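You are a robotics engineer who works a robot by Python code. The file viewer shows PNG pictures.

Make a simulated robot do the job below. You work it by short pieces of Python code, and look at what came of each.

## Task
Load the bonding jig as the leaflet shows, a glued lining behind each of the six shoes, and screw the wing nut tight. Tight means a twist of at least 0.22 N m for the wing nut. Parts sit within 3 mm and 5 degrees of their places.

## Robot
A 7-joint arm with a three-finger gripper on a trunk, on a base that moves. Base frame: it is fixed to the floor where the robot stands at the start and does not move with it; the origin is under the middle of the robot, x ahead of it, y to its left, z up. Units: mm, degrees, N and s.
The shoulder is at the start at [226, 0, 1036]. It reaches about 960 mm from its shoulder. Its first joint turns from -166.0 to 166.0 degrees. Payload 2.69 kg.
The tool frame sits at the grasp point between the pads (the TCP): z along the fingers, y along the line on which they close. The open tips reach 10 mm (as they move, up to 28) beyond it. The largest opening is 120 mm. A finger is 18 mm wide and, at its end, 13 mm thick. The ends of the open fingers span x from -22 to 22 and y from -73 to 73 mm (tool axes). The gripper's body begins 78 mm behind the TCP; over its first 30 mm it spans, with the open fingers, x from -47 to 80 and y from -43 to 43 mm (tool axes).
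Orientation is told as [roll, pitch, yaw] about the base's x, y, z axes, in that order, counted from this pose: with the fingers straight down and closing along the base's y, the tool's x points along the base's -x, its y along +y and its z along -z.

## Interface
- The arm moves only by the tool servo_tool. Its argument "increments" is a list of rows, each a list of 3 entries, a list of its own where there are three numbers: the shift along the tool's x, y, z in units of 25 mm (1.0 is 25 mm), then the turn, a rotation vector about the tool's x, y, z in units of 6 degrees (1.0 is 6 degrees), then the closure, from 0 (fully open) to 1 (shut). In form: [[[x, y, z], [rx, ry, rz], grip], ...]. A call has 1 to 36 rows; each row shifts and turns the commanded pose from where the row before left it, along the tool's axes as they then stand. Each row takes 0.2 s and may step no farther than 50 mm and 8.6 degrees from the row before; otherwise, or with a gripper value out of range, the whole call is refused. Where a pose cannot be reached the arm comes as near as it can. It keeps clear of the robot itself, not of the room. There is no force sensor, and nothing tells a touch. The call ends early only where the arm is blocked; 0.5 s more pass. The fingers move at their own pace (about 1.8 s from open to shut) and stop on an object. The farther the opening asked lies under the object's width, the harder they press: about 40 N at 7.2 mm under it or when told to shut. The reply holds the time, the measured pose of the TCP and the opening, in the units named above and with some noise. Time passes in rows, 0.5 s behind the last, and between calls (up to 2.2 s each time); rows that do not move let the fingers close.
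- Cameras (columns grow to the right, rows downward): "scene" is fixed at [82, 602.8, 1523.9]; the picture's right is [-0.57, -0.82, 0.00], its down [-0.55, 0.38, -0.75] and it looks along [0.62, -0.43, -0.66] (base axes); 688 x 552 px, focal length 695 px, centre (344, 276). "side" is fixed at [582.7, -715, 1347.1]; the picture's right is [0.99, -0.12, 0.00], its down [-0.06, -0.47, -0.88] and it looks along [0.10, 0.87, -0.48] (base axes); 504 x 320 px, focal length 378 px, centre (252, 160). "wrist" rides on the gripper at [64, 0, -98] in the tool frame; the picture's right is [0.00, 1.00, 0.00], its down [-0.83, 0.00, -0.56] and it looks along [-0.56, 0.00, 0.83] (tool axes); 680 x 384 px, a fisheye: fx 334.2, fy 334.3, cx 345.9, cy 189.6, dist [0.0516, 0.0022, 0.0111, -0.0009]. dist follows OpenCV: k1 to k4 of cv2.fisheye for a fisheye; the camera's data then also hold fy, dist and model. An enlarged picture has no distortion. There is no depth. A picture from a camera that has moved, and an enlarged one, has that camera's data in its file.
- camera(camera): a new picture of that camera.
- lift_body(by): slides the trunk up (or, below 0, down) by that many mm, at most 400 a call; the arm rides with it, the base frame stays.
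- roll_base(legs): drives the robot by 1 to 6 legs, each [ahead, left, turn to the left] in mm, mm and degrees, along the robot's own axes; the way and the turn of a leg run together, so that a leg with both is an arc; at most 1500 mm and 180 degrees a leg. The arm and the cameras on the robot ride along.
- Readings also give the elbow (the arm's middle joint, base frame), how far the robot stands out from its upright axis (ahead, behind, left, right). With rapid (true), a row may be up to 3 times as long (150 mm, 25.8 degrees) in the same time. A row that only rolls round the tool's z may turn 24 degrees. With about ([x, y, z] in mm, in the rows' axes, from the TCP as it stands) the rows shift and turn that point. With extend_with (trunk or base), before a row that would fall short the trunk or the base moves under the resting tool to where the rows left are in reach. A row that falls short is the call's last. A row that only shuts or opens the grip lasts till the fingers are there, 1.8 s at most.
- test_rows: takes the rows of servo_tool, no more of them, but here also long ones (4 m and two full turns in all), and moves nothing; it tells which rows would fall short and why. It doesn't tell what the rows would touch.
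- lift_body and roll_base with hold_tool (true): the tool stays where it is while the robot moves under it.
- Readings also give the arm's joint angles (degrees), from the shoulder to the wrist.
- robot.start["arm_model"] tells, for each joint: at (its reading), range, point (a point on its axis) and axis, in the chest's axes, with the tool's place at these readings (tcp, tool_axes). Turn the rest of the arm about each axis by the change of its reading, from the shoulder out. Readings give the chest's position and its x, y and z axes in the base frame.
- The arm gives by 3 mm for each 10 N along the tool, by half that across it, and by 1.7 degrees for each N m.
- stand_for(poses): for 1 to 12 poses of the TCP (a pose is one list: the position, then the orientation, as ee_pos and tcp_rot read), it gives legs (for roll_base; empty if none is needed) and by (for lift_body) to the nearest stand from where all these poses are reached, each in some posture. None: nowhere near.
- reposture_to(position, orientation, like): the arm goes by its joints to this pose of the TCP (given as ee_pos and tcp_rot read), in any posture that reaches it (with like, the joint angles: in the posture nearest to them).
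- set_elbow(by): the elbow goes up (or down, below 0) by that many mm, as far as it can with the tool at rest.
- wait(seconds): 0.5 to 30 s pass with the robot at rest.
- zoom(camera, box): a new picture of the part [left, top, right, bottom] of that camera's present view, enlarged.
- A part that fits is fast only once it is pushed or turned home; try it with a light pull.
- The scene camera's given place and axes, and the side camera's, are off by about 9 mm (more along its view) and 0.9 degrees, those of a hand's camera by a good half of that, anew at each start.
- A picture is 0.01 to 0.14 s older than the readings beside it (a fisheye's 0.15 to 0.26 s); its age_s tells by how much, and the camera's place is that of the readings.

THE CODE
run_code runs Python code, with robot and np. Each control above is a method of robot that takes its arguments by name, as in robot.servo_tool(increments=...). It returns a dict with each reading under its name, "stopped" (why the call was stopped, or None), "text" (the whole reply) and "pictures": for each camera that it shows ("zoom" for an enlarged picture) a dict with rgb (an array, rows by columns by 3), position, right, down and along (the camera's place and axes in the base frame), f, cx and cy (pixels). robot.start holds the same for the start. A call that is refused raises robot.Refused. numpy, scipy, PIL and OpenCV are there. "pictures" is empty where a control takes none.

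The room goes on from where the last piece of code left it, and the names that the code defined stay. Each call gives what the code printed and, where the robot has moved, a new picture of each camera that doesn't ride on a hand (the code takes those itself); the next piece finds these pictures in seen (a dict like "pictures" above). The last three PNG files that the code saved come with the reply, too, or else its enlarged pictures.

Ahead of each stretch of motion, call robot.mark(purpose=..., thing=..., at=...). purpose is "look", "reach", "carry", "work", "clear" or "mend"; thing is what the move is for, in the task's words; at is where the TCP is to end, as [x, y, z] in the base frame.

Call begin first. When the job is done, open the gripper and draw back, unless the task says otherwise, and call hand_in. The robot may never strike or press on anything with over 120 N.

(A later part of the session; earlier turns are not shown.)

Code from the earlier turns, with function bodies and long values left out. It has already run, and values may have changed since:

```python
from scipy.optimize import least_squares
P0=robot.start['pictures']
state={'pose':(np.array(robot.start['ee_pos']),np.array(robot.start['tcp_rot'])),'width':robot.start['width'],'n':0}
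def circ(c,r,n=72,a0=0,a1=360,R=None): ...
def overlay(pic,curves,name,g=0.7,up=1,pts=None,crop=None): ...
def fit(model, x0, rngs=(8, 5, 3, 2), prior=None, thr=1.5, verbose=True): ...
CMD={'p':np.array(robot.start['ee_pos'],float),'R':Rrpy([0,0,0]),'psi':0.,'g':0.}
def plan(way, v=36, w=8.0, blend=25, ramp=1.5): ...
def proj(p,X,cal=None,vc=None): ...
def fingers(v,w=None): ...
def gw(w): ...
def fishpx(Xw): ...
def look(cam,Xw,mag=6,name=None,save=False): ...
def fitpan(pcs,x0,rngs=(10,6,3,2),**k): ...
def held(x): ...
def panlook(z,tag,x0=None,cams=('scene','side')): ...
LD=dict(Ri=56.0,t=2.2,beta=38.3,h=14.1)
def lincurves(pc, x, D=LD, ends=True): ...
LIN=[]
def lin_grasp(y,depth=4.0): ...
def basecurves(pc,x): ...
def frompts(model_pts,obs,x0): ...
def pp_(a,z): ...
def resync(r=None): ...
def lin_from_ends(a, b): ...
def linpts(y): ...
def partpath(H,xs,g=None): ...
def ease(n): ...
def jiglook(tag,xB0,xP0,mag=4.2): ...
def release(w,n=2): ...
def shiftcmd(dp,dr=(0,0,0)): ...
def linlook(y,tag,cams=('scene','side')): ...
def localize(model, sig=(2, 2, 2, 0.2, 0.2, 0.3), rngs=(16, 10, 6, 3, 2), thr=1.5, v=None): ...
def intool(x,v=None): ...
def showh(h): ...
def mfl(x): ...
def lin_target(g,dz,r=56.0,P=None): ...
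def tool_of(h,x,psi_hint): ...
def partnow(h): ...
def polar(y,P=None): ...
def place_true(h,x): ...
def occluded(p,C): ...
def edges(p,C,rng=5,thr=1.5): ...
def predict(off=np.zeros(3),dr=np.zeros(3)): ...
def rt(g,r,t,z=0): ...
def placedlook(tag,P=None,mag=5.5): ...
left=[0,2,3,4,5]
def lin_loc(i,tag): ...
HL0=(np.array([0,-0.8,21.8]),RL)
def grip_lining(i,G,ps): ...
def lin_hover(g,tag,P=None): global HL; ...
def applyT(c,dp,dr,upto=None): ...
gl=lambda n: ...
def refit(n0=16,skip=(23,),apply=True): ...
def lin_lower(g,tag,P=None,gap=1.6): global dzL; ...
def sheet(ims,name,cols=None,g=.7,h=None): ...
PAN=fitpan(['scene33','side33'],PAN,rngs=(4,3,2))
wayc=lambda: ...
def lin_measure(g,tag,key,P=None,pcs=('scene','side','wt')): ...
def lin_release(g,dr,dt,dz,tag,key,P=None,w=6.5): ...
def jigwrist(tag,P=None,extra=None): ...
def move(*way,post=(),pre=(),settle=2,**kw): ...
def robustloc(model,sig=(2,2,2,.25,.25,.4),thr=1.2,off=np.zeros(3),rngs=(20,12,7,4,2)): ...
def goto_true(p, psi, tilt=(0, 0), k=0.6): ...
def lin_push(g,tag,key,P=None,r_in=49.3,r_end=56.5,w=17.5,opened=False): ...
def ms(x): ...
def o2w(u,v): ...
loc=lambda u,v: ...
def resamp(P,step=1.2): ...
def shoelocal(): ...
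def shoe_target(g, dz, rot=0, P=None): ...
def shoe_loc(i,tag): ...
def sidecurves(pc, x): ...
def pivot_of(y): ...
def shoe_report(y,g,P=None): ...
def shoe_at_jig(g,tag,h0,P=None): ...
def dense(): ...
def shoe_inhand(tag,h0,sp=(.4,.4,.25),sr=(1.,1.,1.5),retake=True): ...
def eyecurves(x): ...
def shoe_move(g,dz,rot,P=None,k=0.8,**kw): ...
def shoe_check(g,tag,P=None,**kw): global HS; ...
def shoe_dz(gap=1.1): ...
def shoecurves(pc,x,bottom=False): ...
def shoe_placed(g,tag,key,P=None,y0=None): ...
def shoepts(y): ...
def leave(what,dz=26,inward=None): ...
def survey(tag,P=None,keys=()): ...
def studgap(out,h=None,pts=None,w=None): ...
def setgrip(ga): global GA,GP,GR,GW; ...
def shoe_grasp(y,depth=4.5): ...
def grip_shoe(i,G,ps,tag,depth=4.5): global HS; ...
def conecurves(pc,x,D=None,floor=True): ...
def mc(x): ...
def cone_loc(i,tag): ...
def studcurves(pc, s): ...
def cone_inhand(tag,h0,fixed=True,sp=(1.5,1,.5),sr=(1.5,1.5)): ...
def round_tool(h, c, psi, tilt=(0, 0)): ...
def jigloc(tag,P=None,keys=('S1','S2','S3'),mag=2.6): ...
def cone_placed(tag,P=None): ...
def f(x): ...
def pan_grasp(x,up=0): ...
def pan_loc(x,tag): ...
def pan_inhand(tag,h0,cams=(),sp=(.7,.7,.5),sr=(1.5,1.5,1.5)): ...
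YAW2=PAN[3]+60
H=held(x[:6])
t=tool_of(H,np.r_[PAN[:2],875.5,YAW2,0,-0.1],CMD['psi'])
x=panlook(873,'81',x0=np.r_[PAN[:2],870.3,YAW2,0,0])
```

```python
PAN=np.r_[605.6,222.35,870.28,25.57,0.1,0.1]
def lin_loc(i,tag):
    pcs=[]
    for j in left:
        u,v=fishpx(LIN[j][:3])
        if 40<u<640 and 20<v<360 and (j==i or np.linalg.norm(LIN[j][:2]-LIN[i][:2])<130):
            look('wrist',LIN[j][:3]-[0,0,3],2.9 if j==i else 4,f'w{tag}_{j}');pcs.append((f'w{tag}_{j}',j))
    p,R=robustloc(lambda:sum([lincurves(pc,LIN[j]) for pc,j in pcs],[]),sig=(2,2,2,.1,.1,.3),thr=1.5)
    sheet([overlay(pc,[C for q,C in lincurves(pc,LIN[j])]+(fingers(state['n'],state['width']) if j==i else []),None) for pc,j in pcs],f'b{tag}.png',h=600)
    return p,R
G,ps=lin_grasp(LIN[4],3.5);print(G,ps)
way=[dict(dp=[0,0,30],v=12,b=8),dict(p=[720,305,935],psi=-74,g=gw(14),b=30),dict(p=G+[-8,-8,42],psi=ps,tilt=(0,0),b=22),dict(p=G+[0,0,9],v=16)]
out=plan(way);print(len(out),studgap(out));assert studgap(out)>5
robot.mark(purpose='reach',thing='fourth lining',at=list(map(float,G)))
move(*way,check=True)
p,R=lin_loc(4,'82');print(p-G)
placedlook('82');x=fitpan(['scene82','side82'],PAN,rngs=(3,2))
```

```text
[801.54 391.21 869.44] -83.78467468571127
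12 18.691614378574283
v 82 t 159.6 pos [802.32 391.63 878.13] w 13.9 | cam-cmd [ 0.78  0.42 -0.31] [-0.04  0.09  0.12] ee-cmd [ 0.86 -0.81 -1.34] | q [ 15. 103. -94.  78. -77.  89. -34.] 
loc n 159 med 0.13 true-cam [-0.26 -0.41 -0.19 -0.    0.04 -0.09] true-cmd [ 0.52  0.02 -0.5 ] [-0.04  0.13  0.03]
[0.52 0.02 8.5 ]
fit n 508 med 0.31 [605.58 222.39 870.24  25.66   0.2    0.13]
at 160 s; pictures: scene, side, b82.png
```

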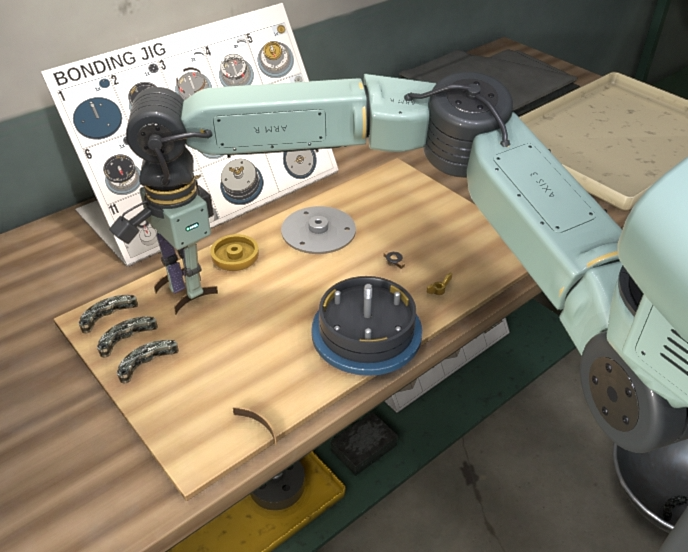

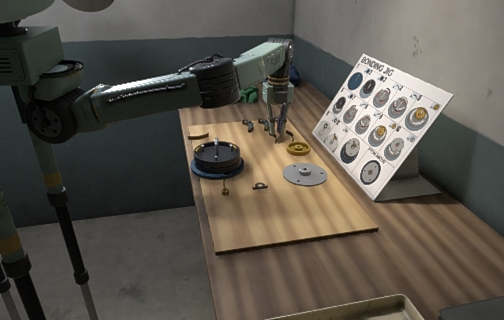

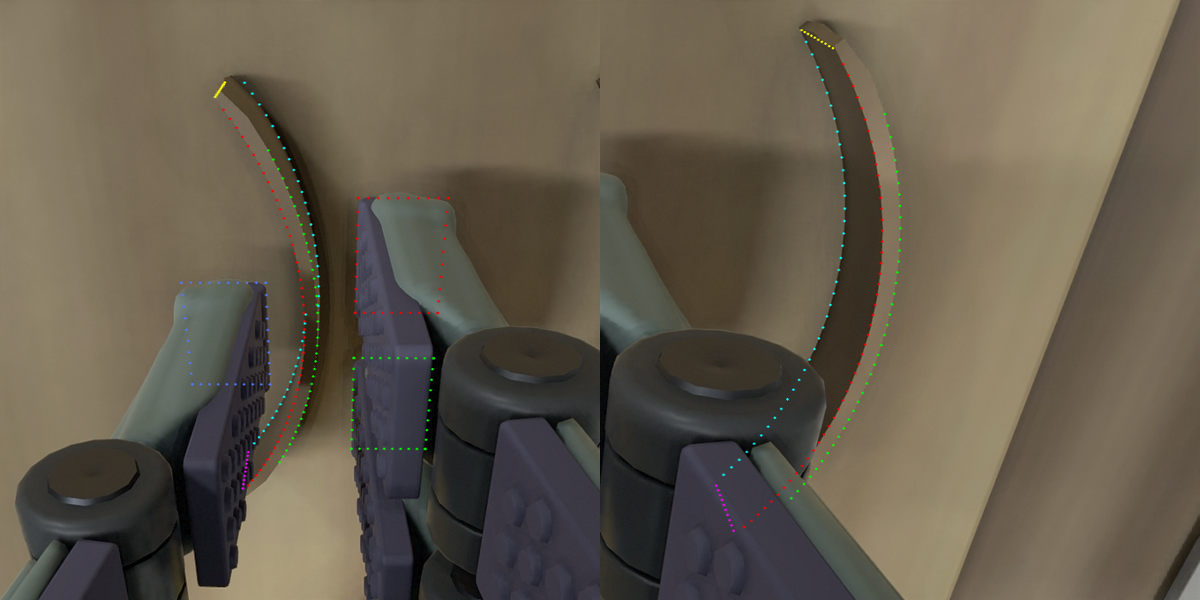

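```python
PAN=np.r_[605.6,222.37,870.26,25.6,0.12,0.1]
grip_lining(4,G,ps)
g=PAN[3]-53
t=tool_of(HL0,lin_target(g,18,55.2),g-90);print(t)
way=[dict(dp=[0,0,22],v=14,b=12),dict(p=[735,290,940],psi=-100,b=35),dict(p=t['p']+[14,4,14],psi=t['psi'],tilt=t['tilt'],b=12),dict(p=t['p'],v=8)]
out=plan(way);print(len(out),studgap(out));assert studgap(out)>10
robot.mark(purpose='carry',thing='fourth lining',at=list(map(float,t['p']-[0,0,15])))
move(*way,check=True)
lin_hover(g,'84')
```

```text
v 83 t 161.3 pos [803.88 390.51 870.1 ] w 2.6 | cam-cmd [ 2.66 -0.69  0.37] [-0.02  0.01  0.24] ee-cmd [ 0.78 -0.4   0.46] | q [ 15. 102. -94.  78. -77.  88. -34.] 
{'p': array([655.32, 196.6 , 924.25]), 'psi': np.float64(-117.4), 'tilt': array([0., 0.])}
13 36.735074571299165
v 84 t 164.4 pos [656.34 194.57 922.91] w 2.6 | cam-cmd [ 1.03 -2.03 -1.33] [-0.09 -0.34  0.11] ee-cmd [ 0.28 -2.2  -1.65] | q [ 56. 108. -80. 120. -70.  89.   3.] 
loc n 246 med 0.13 true-cam [-1.01  0.43  1.1   0.18  0.15 -0.18] true-cmd [ 0.02 -1.6  -0.23] [ 0.09 -0.2  -0.07]
fit n 173 med 0.22 [654.59 195.83 900.48 -27.43   0.09  -0.02]
lining inner r (cw end, mid, ccw end) [56.23 55.72 55.  ] angle -28.5 bottom above floor [15.99 16.04 16.09] tilt [ 0.09 -0.02]
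in tool [ 0.32 -1.1  23.53] [ 0.16 -0.08 -0.05]
at 164 s; pictures: scene, side, b84.png, a84.png
```

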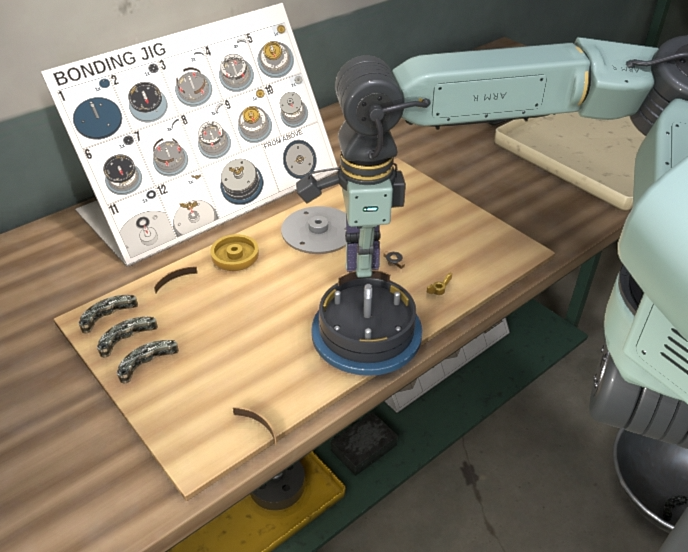

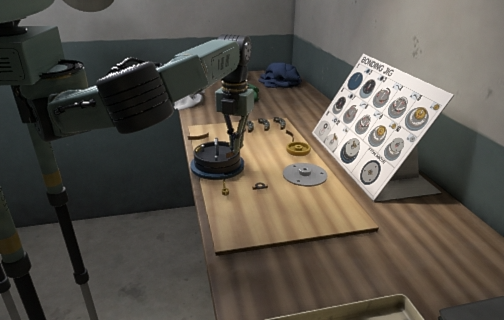

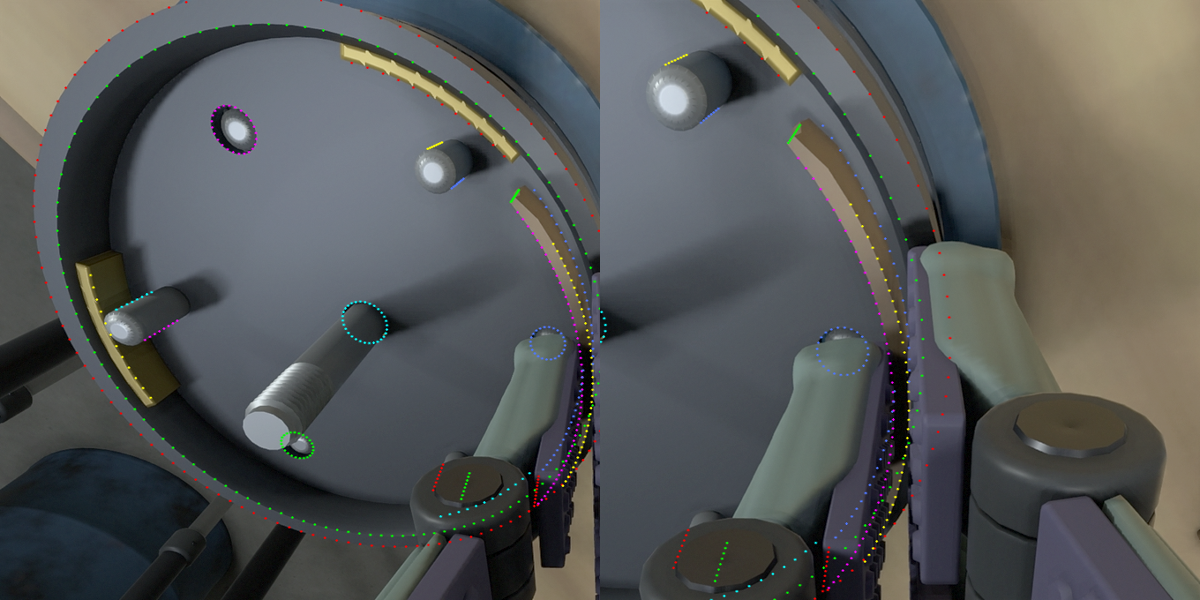

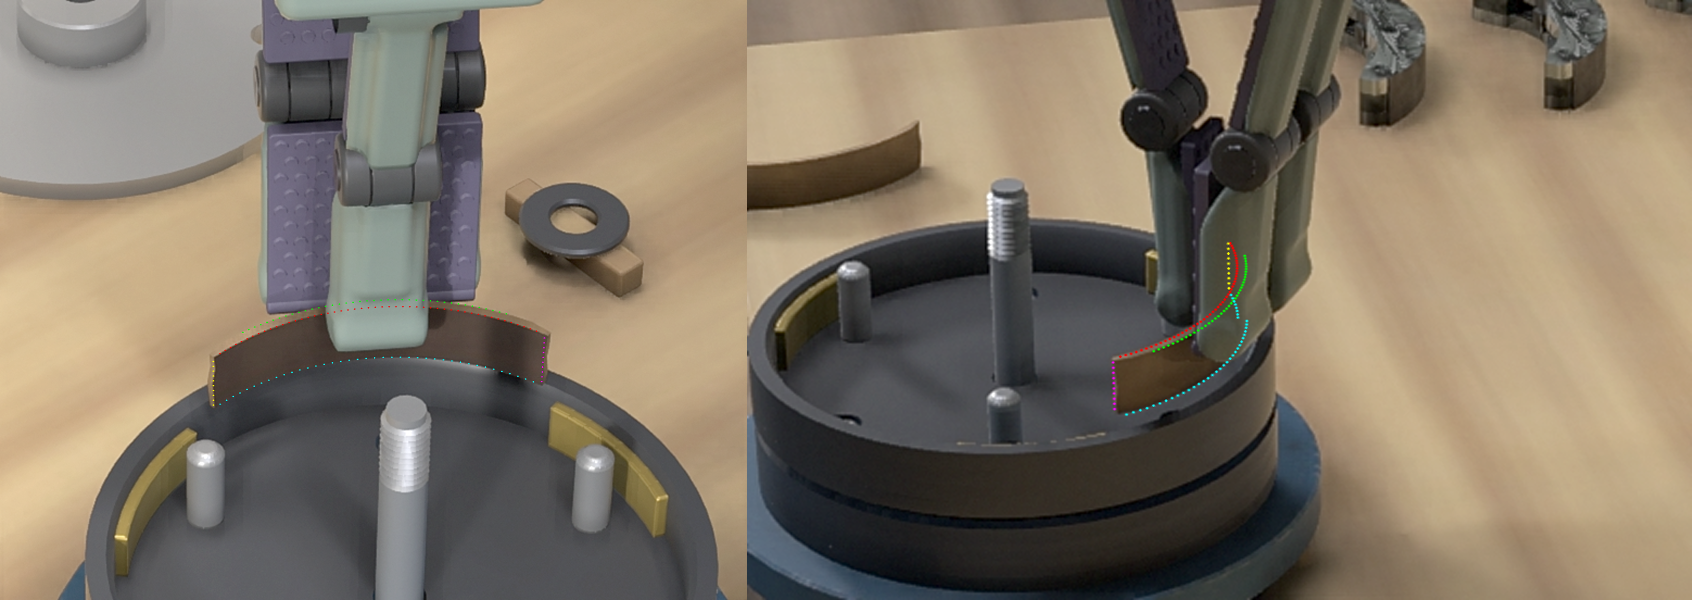

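```python
y,y2=lin_lower(g,'85',gap=1.2)
```

```text
v 85 t 165.9 pos [657.42 196.11 911.03] w 2.6 | cam-cmd [ 1.18 -0.57  0.11] [-0.01 -0.21  0.11] ee-cmd [ 0.06 -0.98  0.09] | q [ 56. 107. -82. 121. -71.  88.   3.] 
loc n 218 med 0.14 true-cam [-1.55 -0.49 -0.1   0.22  0.15 -0.16] true-cmd [-0.37 -1.06  0.01] [ 0.21 -0.06 -0.04]
lining inner r (cw end, mid, ccw end) [55.87 55.86 55.59] angle -27.6 bottom above floor [2.91 2.95 3.04] tilt [0.15 0.06]
tips above rim 1.355338885935856
fit n 99 med 0.15 [655.96 195.86 887.   -27.64   0.27   0.24]
lining inner r (cw end, mid, ccw end) [56.63 56.91 56.48] angle -27.8 bottom above floor [2.55 2.55 2.7 ] tilt [0.27 0.24]
at 166 s; pictures: scene, side, a85.png
```

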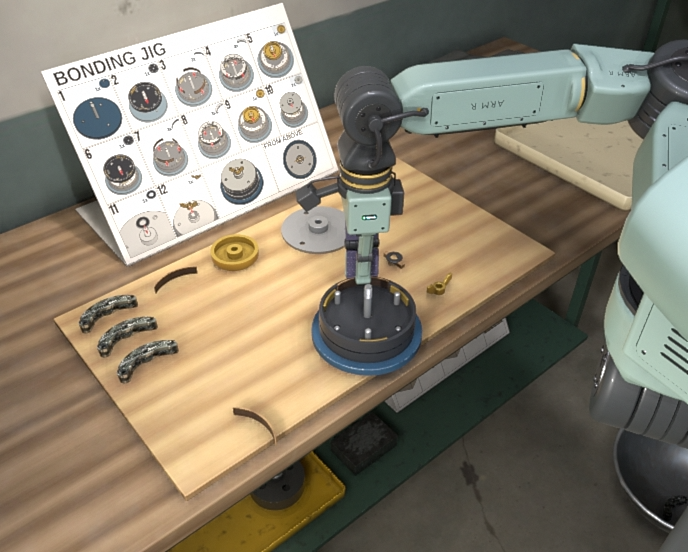

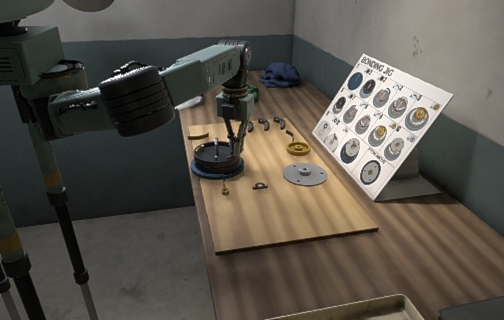

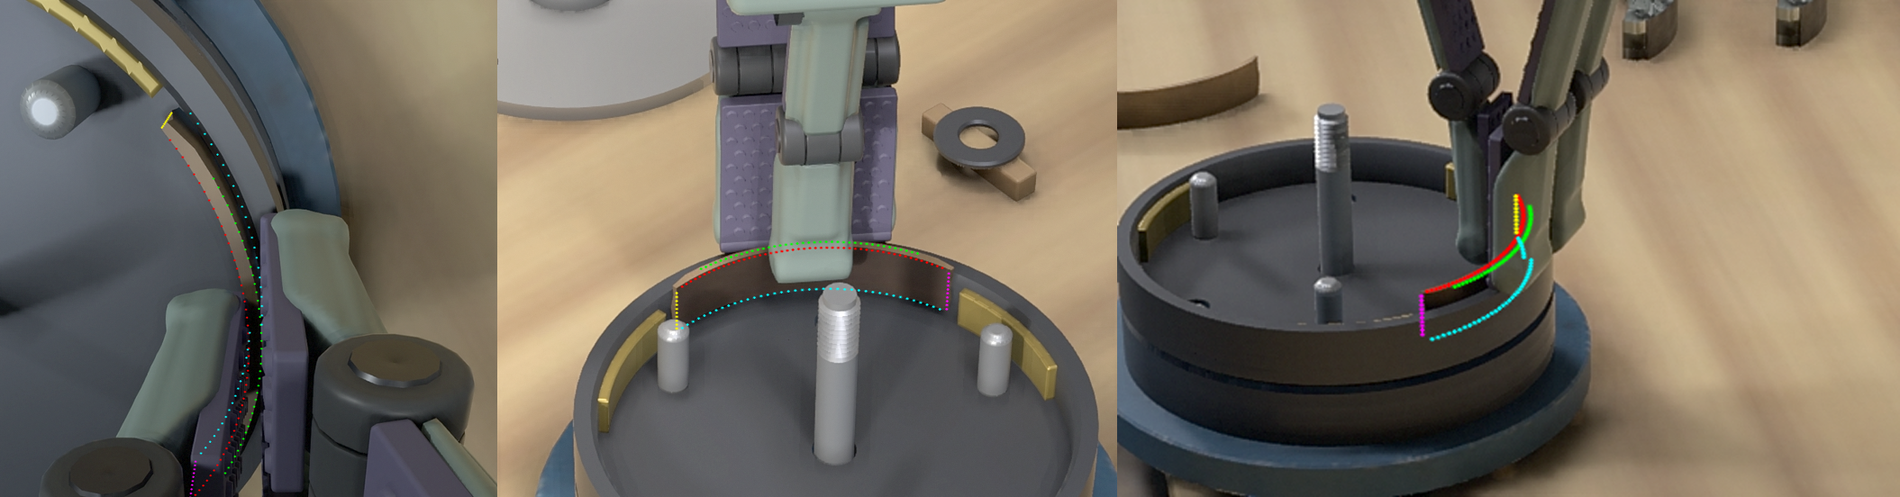

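```python
robot.mark(purpose='clear',thing='fourth lining',at=list(map(float,CMD['p'])))
move(pre=[gw(6),gw(17.5),gw(17.5)]);assert state['width']>16
p,R=jigwrist('86');placedlook('86');lin_measure(g,'86','L4')
```

```text
v 86 t 166.9 pos [657.33 196.1  911.03] w 17.1 | cam-cmd [ 1.09 -0.58  0.12] [-0.02 -0.21  0.11] ee-cmd [ 0.06 -0.98  0.09] | q [ 56. 107. -82. 121. -71.  88.   3.] 
loc n 254 med 0.14 true-cam [-1.39 -0.54 -0.02  0.21  0.16 -0.16] true-cmd [-0.3  -1.11  0.1 ] [ 0.19 -0.06 -0.06]
score 175
lining inner r (cw end, mid, ccw end) [55.86 55.83 55.55] angle -27.5 bottom above floor [0.11 0.11 0.11] tilt [0. 0.]
at 167 s; pictures: scene, side, a86.png
```

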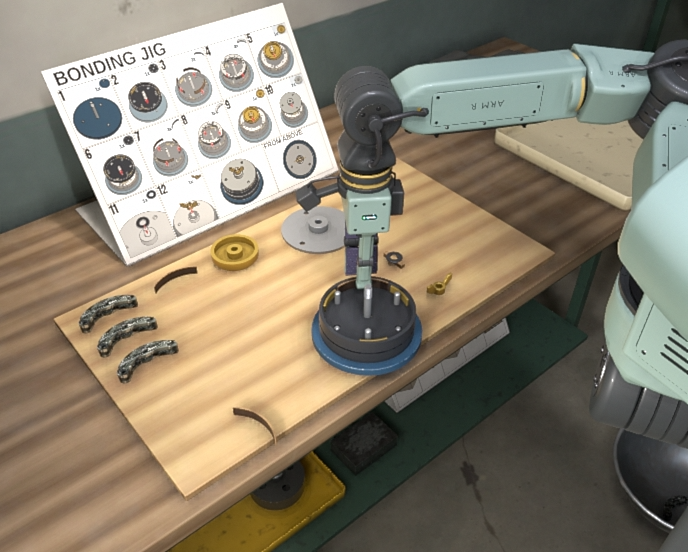

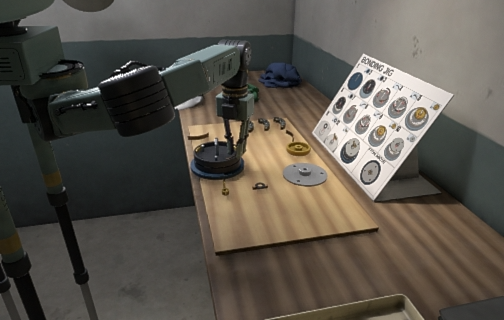

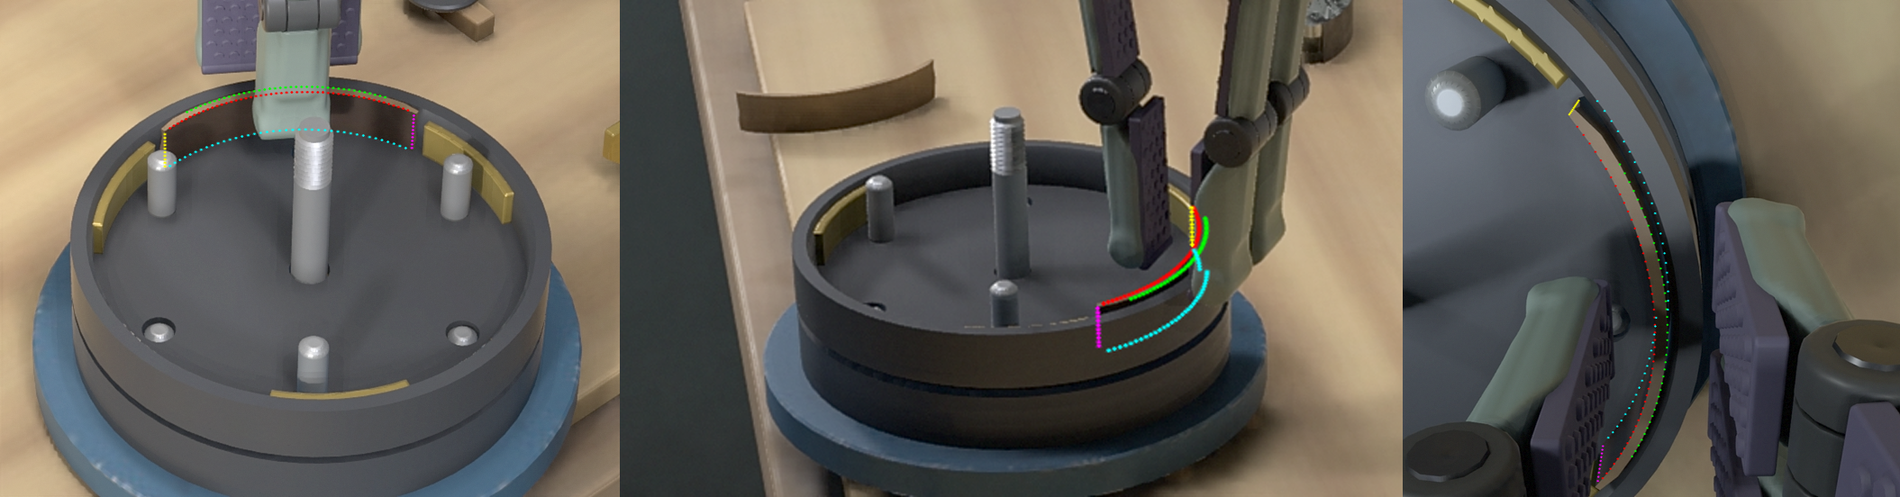

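```python
look('scene',LIN[0][:3]-[0,0,6],6,'s86_l0');look('side',LIN[0][:3]-[0,0,6],6,'d86_l0')
z=fit(lambda z:sum([lincurves(pc,np.r_[z,0,0]) for pc in ('s86_l0','d86_l0')],[]),LIN[0][:4],rngs=(5,3,2));assert np.abs(z-LIN[0][:4]).max()<1.5
G,ps=lin_grasp(LIN[0],3.8);print(G,ps)
way=[dict(dp=[0,0,22],v=12,b=8),dict(p=[665,275,945],psi=-130,g=gw(14),b=30),dict(p=G+[8,-12,42],psi=ps,tilt=(0,0),b=22),dict(p=G+[0,0,9],v=16)]
out=plan(way);print(len(out),studgap(out));assert studgap(out)>5
robot.mark(purpose='reach',thing='fifth lining',at=list(map(float,G)))
move(*way,check=True)
p,R=lin_loc(0,'87');print(p-G)
```

```text
fit n 203 med 0.1 [554.36 413.76 847.53 -72.81]
[555.03 413.16 869.29] -162.53116221053685
13 25.412906833801536
v 87 t 170.0 pos [556.22 412.47 876.49] w 14.0 | cam-cmd [ 1.19 -0.69 -1.81] [ 0.08 -0.27  0.34] ee-cmd [-0.03  1.14 -3.09] | q [ 21. 107. -87. 122. -74.  83.  84.] 
loc n 98 med 0.17 true-cam [-1.77  1.7   1.5   0.   -0.01  0.23] true-cmd [-0.57  1.01 -0.31] [ 0.09 -0.27  0.58]
[-0.57  1.01  8.69]
at 170 s; pictures: scene, side, b87.png
```

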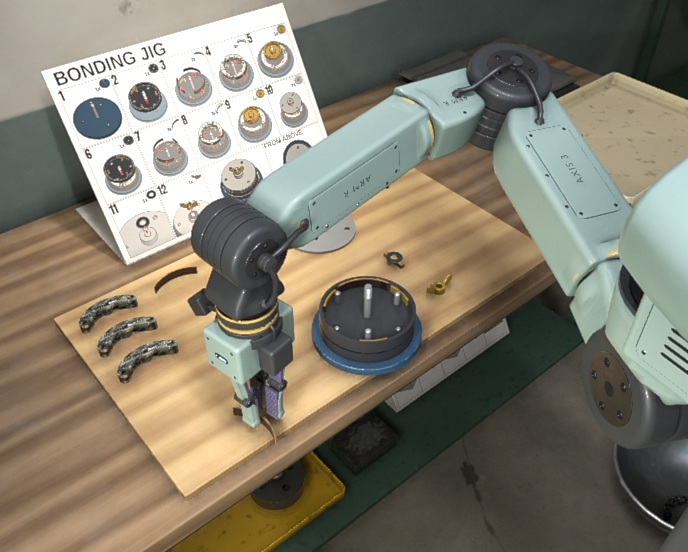

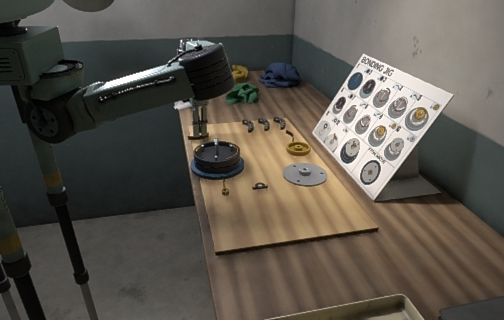

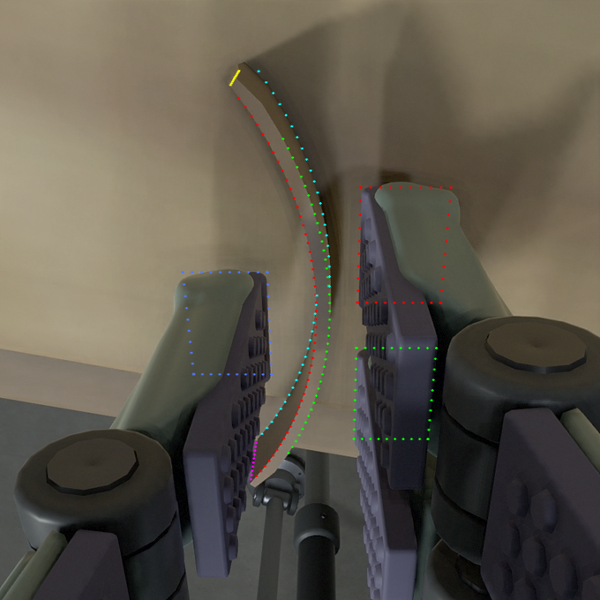

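```python
grip_lining(0,G,ps)
g=PAN[3]-173
LPTS=circ([-LD['Ri'],0,-LD['h']],LD['Ri'],15,-39,39)
t=tool_of(HL0,lin_target(g,18,55.2),g-90);print(t)
way=[dict(dp=[0,0,22],v=14,b=12),dict(p=[540,300,942],psi=-200,b=35),dict(p=t['p']+[-6,12,15],psi=t['psi']+1,tilt=t['tilt'],b=12),dict(p=t['p'],psi=t['psi'],v=8)]
out=plan(way);print(len(out),studgap(out,HL0,LPTS));assert studgap(out,HL0,LPTS)>10
robot.mark(purpose='carry',thing='fifth lining',at=list(map(float,t['p']-[0,0,15])))
move(*way,check=True)
lin_hover(g,'89')
```

```text
v 88 t 171.8 pos [556.52 412.5  867.82] w 2.8 | cam-cmd [ 1.15 -0.06 -1.66] [-0.3  -0.07  0.15] ee-cmd [ 0.93  0.14 -0.08] | q [ 21. 107. -88. 122. -74.  83.  84.] 
{'p': array([558.42, 192.2 , 924.25]), 'psi': np.float64(-237.4), 'tilt': array([0., 0.])}
15 18.825911515486922
v 89 t 175.3 pos [558.27 189.91 923.88] w 2.8 | cam-cmd [-0.16 -2.29 -0.37] [-0.1  -0.21  0.22] ee-cmd [-1.02 -2.4  -2.05] | q [ 64. 106. -72. 137. -66.  90. 133.] 
loc n 239 med 0.13 true-cam [-1.37  1.04 -0.41  0.14 -0.01 -0.07] true-cmd [-1.53 -1.25 -0.78] [ 0.04 -0.22  0.15]
fit n 121 med 0.19 [ 557.28  192.29  901.34 -148.49    0.35    0.65]
lining inner r (cw end, mid, ccw end) [56.32 56.92 56.8 ] angle -148.1 bottom above floor [17.2  16.9  16.43] tilt [0.35 0.65]
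in tool [-0.95 -0.97 22.13] [-0.57 -0.73  1.25]
at 175 s; pictures: scene, side, b89.png, a89.png
```

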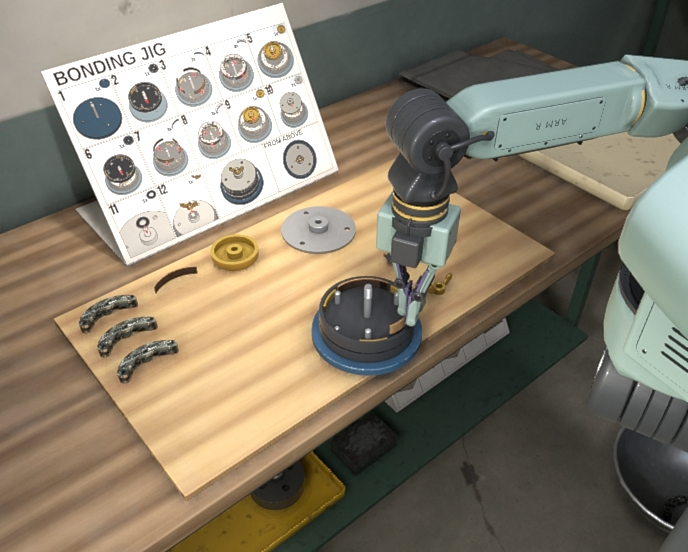

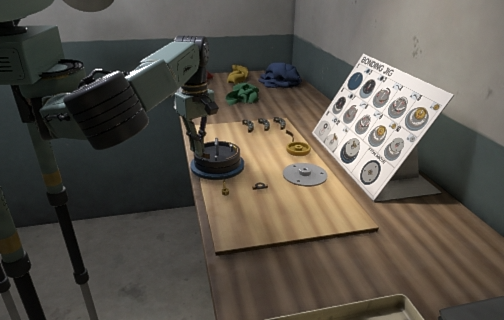

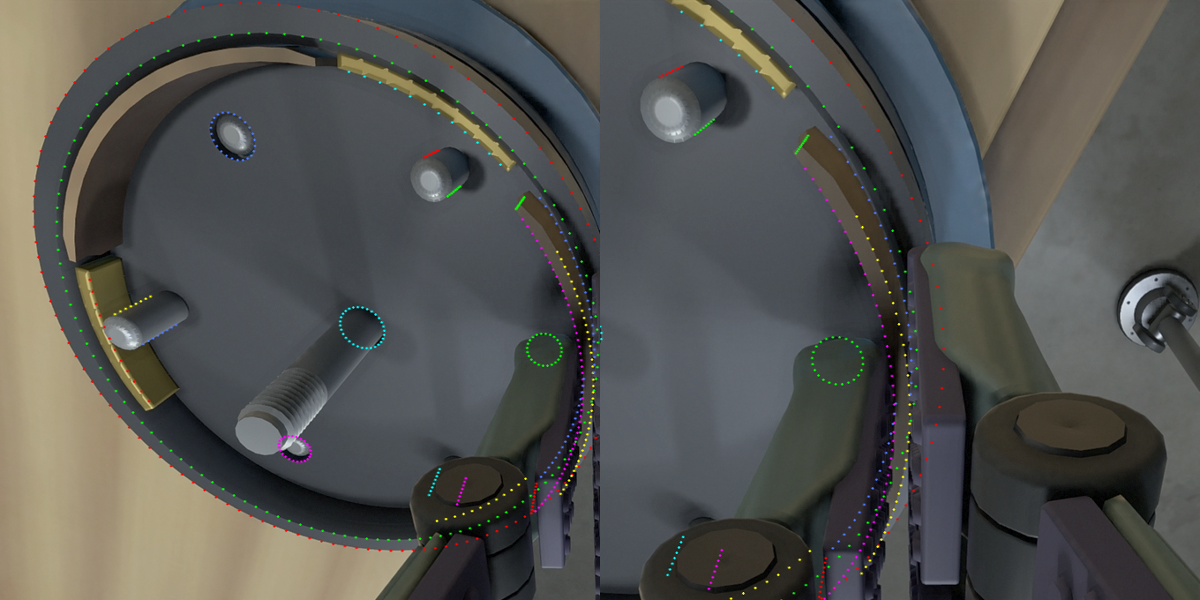

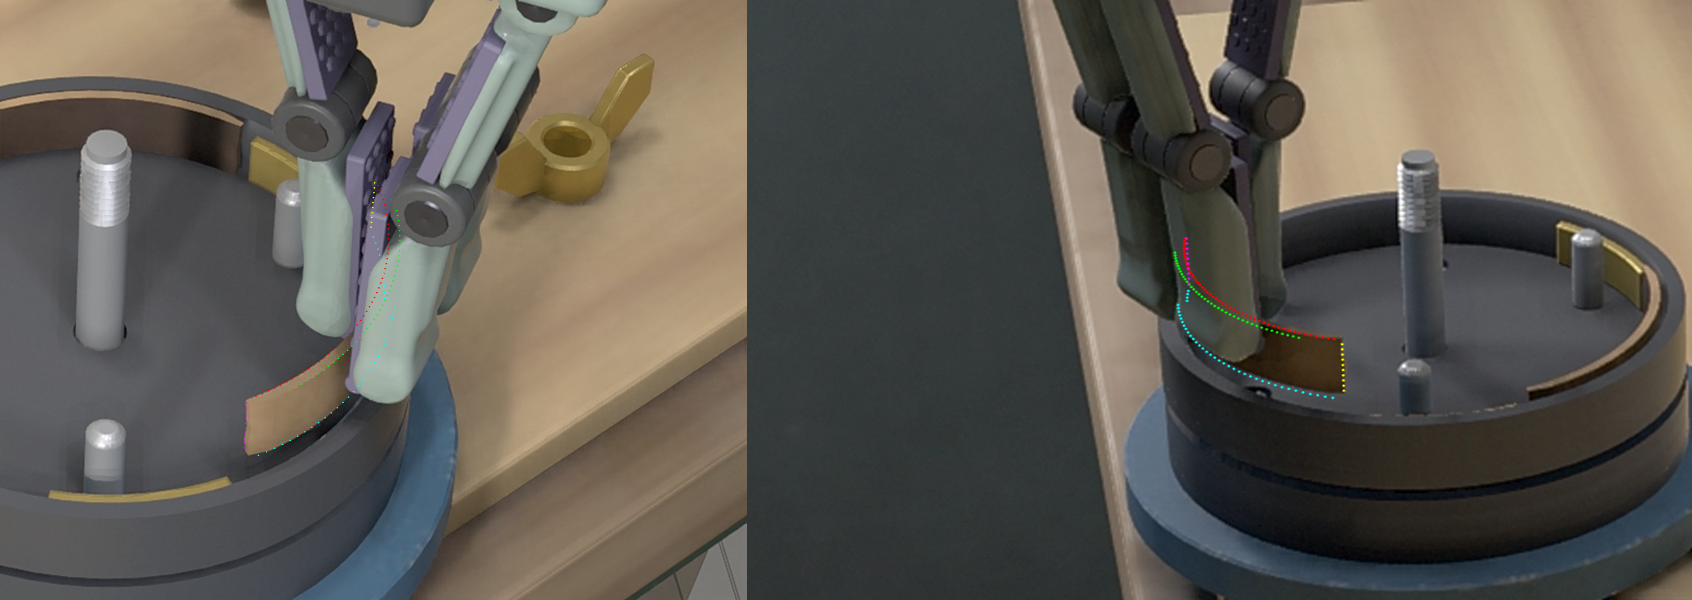

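```python
def place_true(h,x,k=0.8):
    t=tool_of(h,x,CMD['psi']);return goto_true(t['p'],t['psi'],t['tilt'],k=k)
y,y2=lin_lower(g,'90',gap=1.2)
```

```text
v 90 t 176.8 pos [559.15 191.45 910.63] w 2.8 | cam-cmd [ 0.29 -0.43 -0.76] [-0.24 -0.2  -0.14] ee-cmd [-0.06 -1.27 -0.69] | q [ 64. 105. -74. 138. -69.  89. 133.] 
loc n 212 med 0.13 true-cam [-1.53 -0.21  0.55  0.16  0.02 -0.02] true-cmd [-1.24 -0.64 -0.21] [-0.08 -0.18 -0.16]
lining inner r (cw end, mid, ccw end) [55.87 56.04 55.88] angle -147.7 bottom above floor [4.54 4.61 4.65] tilt [-0.11 -0.  ]
tips above rim 1.6134173376418115
fit n 54 med 0.15 [ 558.58  192.18  888.87 -147.66   -0.12   -0.04]
lining inner r (cw end, mid, ccw end) [55.53 55.88 55.96] angle -147.3 bottom above floor [4.34 4.43 4.49] tilt [-0.12 -0.04]
at 177 s; pictures: scene, side, a90.png
```

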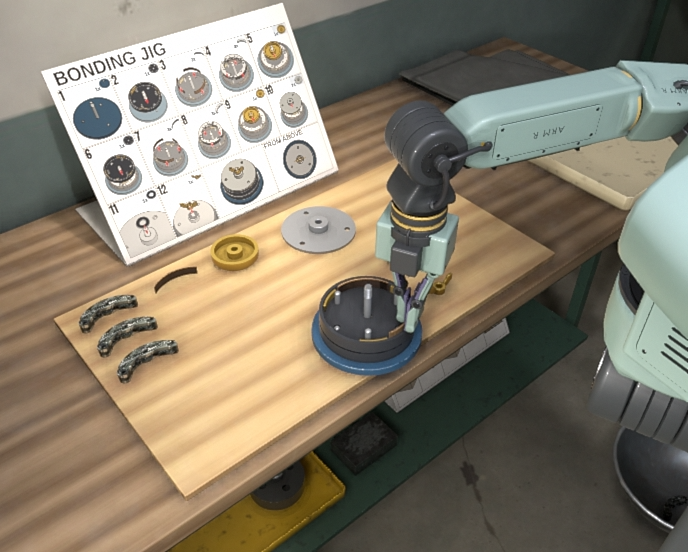

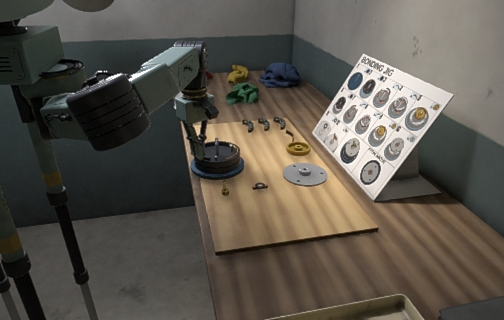

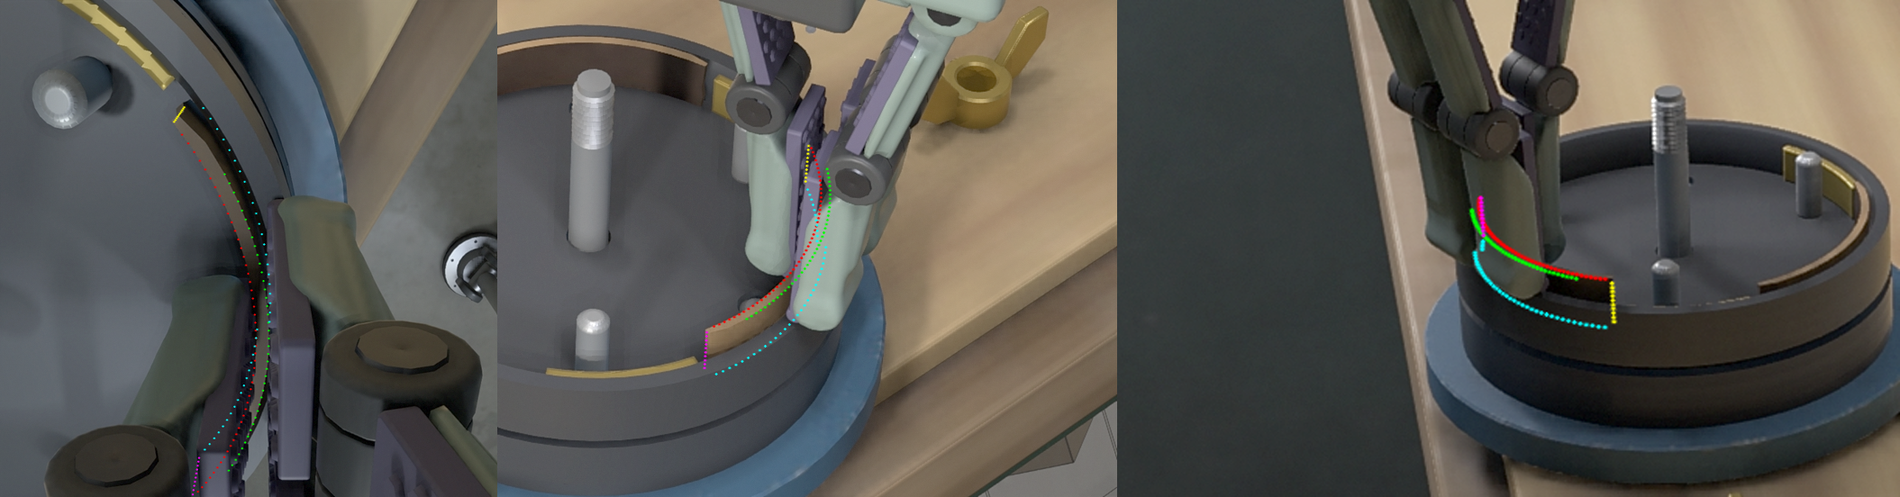

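```python
robot.mark(purpose='clear',thing='fifth lining',at=list(map(float,CMD['p'])))
move(pre=[gw(6),gw(17.5),gw(17.5)]);assert state['width']>16
p,R=jigwrist('91');placedlook('91');lin_measure(g,'91','L5')
```

```text
v 91 t 177.8 pos [559.15 191.45 910.63] w 18.1 | cam-cmd [ 0.29 -0.43 -0.76] [-0.24 -0.2  -0.14] ee-cmd [-0.06 -1.27 -0.69] | q [ 64. 105. -74. 138. -69.  89. 133.] 
loc n 279 med 0.14 true-cam [-1.52 -0.22  0.62  0.14  0.04 -0.01] true-cmd [-1.23 -0.64 -0.14] [-0.09 -0.16 -0.15]
score 153
lining inner r (cw end, mid, ccw end) [55.75 55.73 55.5 ] angle -147.0 bottom above floor [0.11 0.11 0.11] tilt [0. 0.]
at 178 s; pictures: scene, side, a91.png
```

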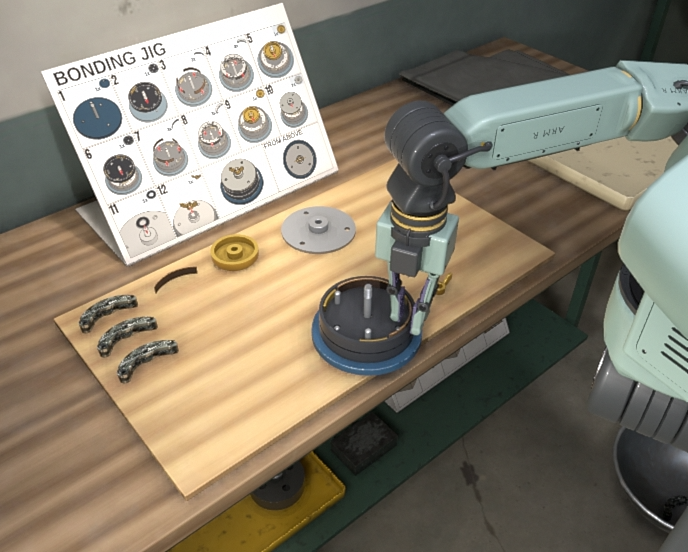

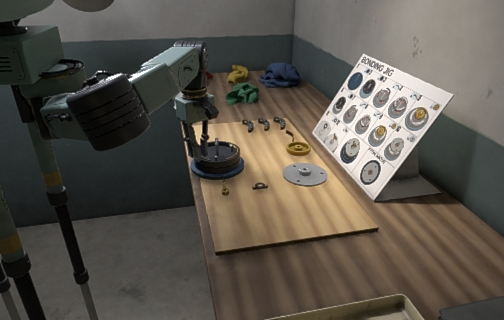

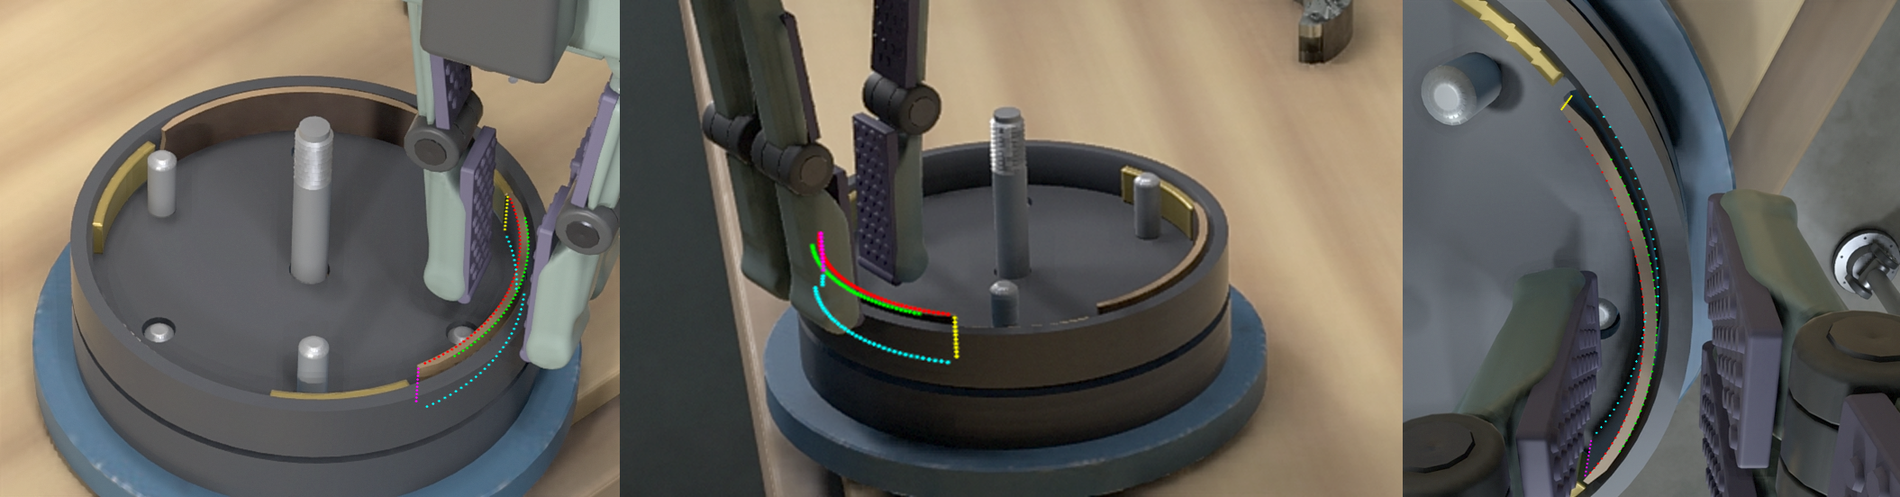

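```python
def tri0(obs):
    def f(X): return np.concatenate([proj(dict(P0[c],cam=c),X)-[u,v] for c,u,v in obs])
    s=least_squares(f,[900,200,900]);return np.r_[s.x,np.abs(s.fun).max()]
for o in ([('scene',130,265),('side',313,137)],[('scene',338,175),('side',388,200)],[('scene',41,70),('side',362,55)],[('scene',283,3),('side',453,95)]): print(tri0(o))
G,ps=lin_grasp(LIN[5],3.8);print(G,ps)
way=[dict(dp=[0,0,22],v=12,b=6),dict(p=[566,196,968],psi=-228,v=22,b=16),dict(p=[720,300,965],psi=-150,g=gw(14),b=50),dict(p=G+[-12,-9,42],psi=ps,tilt=(0,0),b=22),dict(p=G+[0,0,9],v=16)]
out=plan(way);print(len(out),studgap(out));assert studgap(out)>5
```

```text
[941.66 435.16 817.68   1.1 ]
[1002.73   15.39  811.19    6.49]
[1083.51  455.5  1088.48    1.73]
[1128.1    36.79 1085.43    0.02]
[858.38 397.36 869.13] -83.87193104204661
25 25.831983918055748
at 178 s; pictures: none, as the robot has not moved
```

```python
robot.mark(purpose='reach',thing='sixth lining',at=list(map(float,G)))
move(*way,check=True)
p,R=lin_loc(5,'92');print(p-G)
```

```text
v 92 t 183.3 pos [860.48 396.17 877.44] w 13.9 | cam-cmd [ 2.11 -1.2  -0.69] [ 0.25 -0.11 -0.21] ee-cmd [ 1.02 -1.96 -0.33] | q [  8.  96. -87.  61. -86.  95. -43.] 
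loc n 102 med 0.18 true-cam [-0.76  0.41  0.39 -0.01  0.01 -0.24] true-cmd [ 1.35 -0.79 -0.3 ] [ 0.23 -0.1  -0.45]
[ 1.35 -0.79  8.7 ]
at 183 s; pictures: scene, side, b92.png
```

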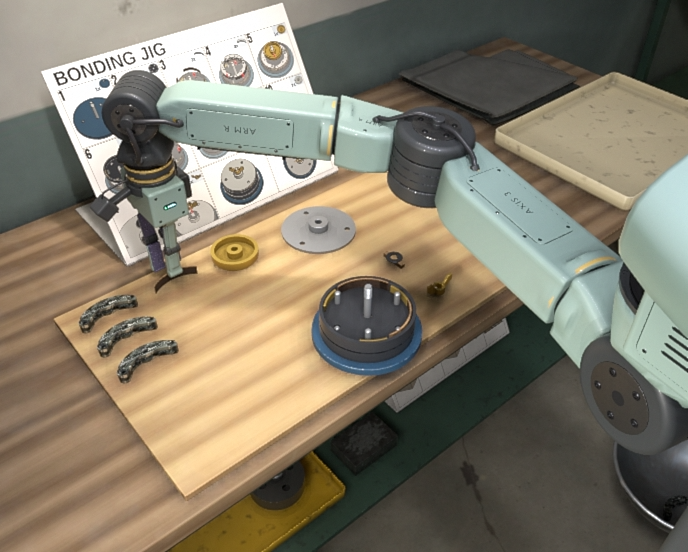

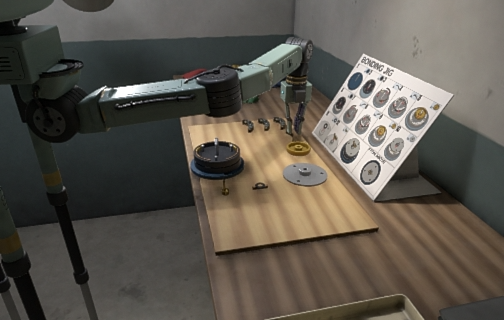

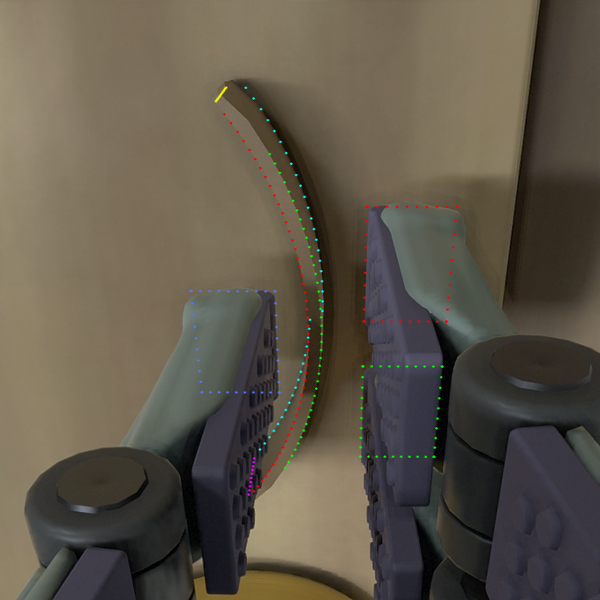

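```python
grip_lining(5,G,ps)
g=PAN[3]+67
t=tool_of(HL0,lin_target(g,18,55.2),g-90);print(t)
way=[dict(dp=[0,0,22],v=14,b=12),dict(p=[735,345,940],psi=-40,b=35),dict(p=t['p']+[14,8,15],psi=t['psi']-1,tilt=t['tilt'],b=12),dict(p=t['p'],psi=t['psi'],v=8)]
out=plan(way);print(len(out),studgap(out,HL0,LPTS));assert studgap(out,HL0,LPTS)>10
robot.mark(purpose='carry',thing='sixth lining',at=list(map(float,t['p']-[0,0,15])))
move(*way,check=True)
lin_hover(g,'94')
```

```text
v 93 t 185.1 pos [859.69 397.18 868.86] w 2.7 | cam-cmd [ 2.12 -0.66 -0.45] [-0.1  -0.   -0.04] ee-cmd [ 2.03 -0.84  0.49] | q [  8.  96. -88.  61. -86.  95. -43.] 
{'p': array([603.06, 278.31, 924.25]), 'psi': np.float64(2.5999999999999943), 'tilt': array([0., 0.])}
17 37.10433043228714
v 94 t 189.0 pos [602.71 277.63 924.08] w 2.7 | cam-cmd [-0.35 -0.68 -0.17] [ 0.09  0.02 -0.2 ] ee-cmd [ 0.54 -0.21 -0.85] | q [ 43. 100. -74. 126. -73.  97. -97.] 
loc n 246 med 0.13 true-cam [-0.33  0.86  0.67 -0.    0.03 -0.15] true-cmd [-0.69  0.17  0.5 ] [ 0.08  0.05 -0.35]
fit n 171 med 0.2 [602.2  277.48 902.48  92.27   0.54   0.1 ]
lining inner r (cw end, mid, ccw end) [54.47 55.22 55.99] angle 93.5 bottom above floor [17.87 18.03 17.97] tilt [0.54 0.1 ]
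in tool [ 0.19 -1.03 22.27] [-0.46  0.03 -0.02]
at 189 s; pictures: scene, side, b94.png, a94.png
```

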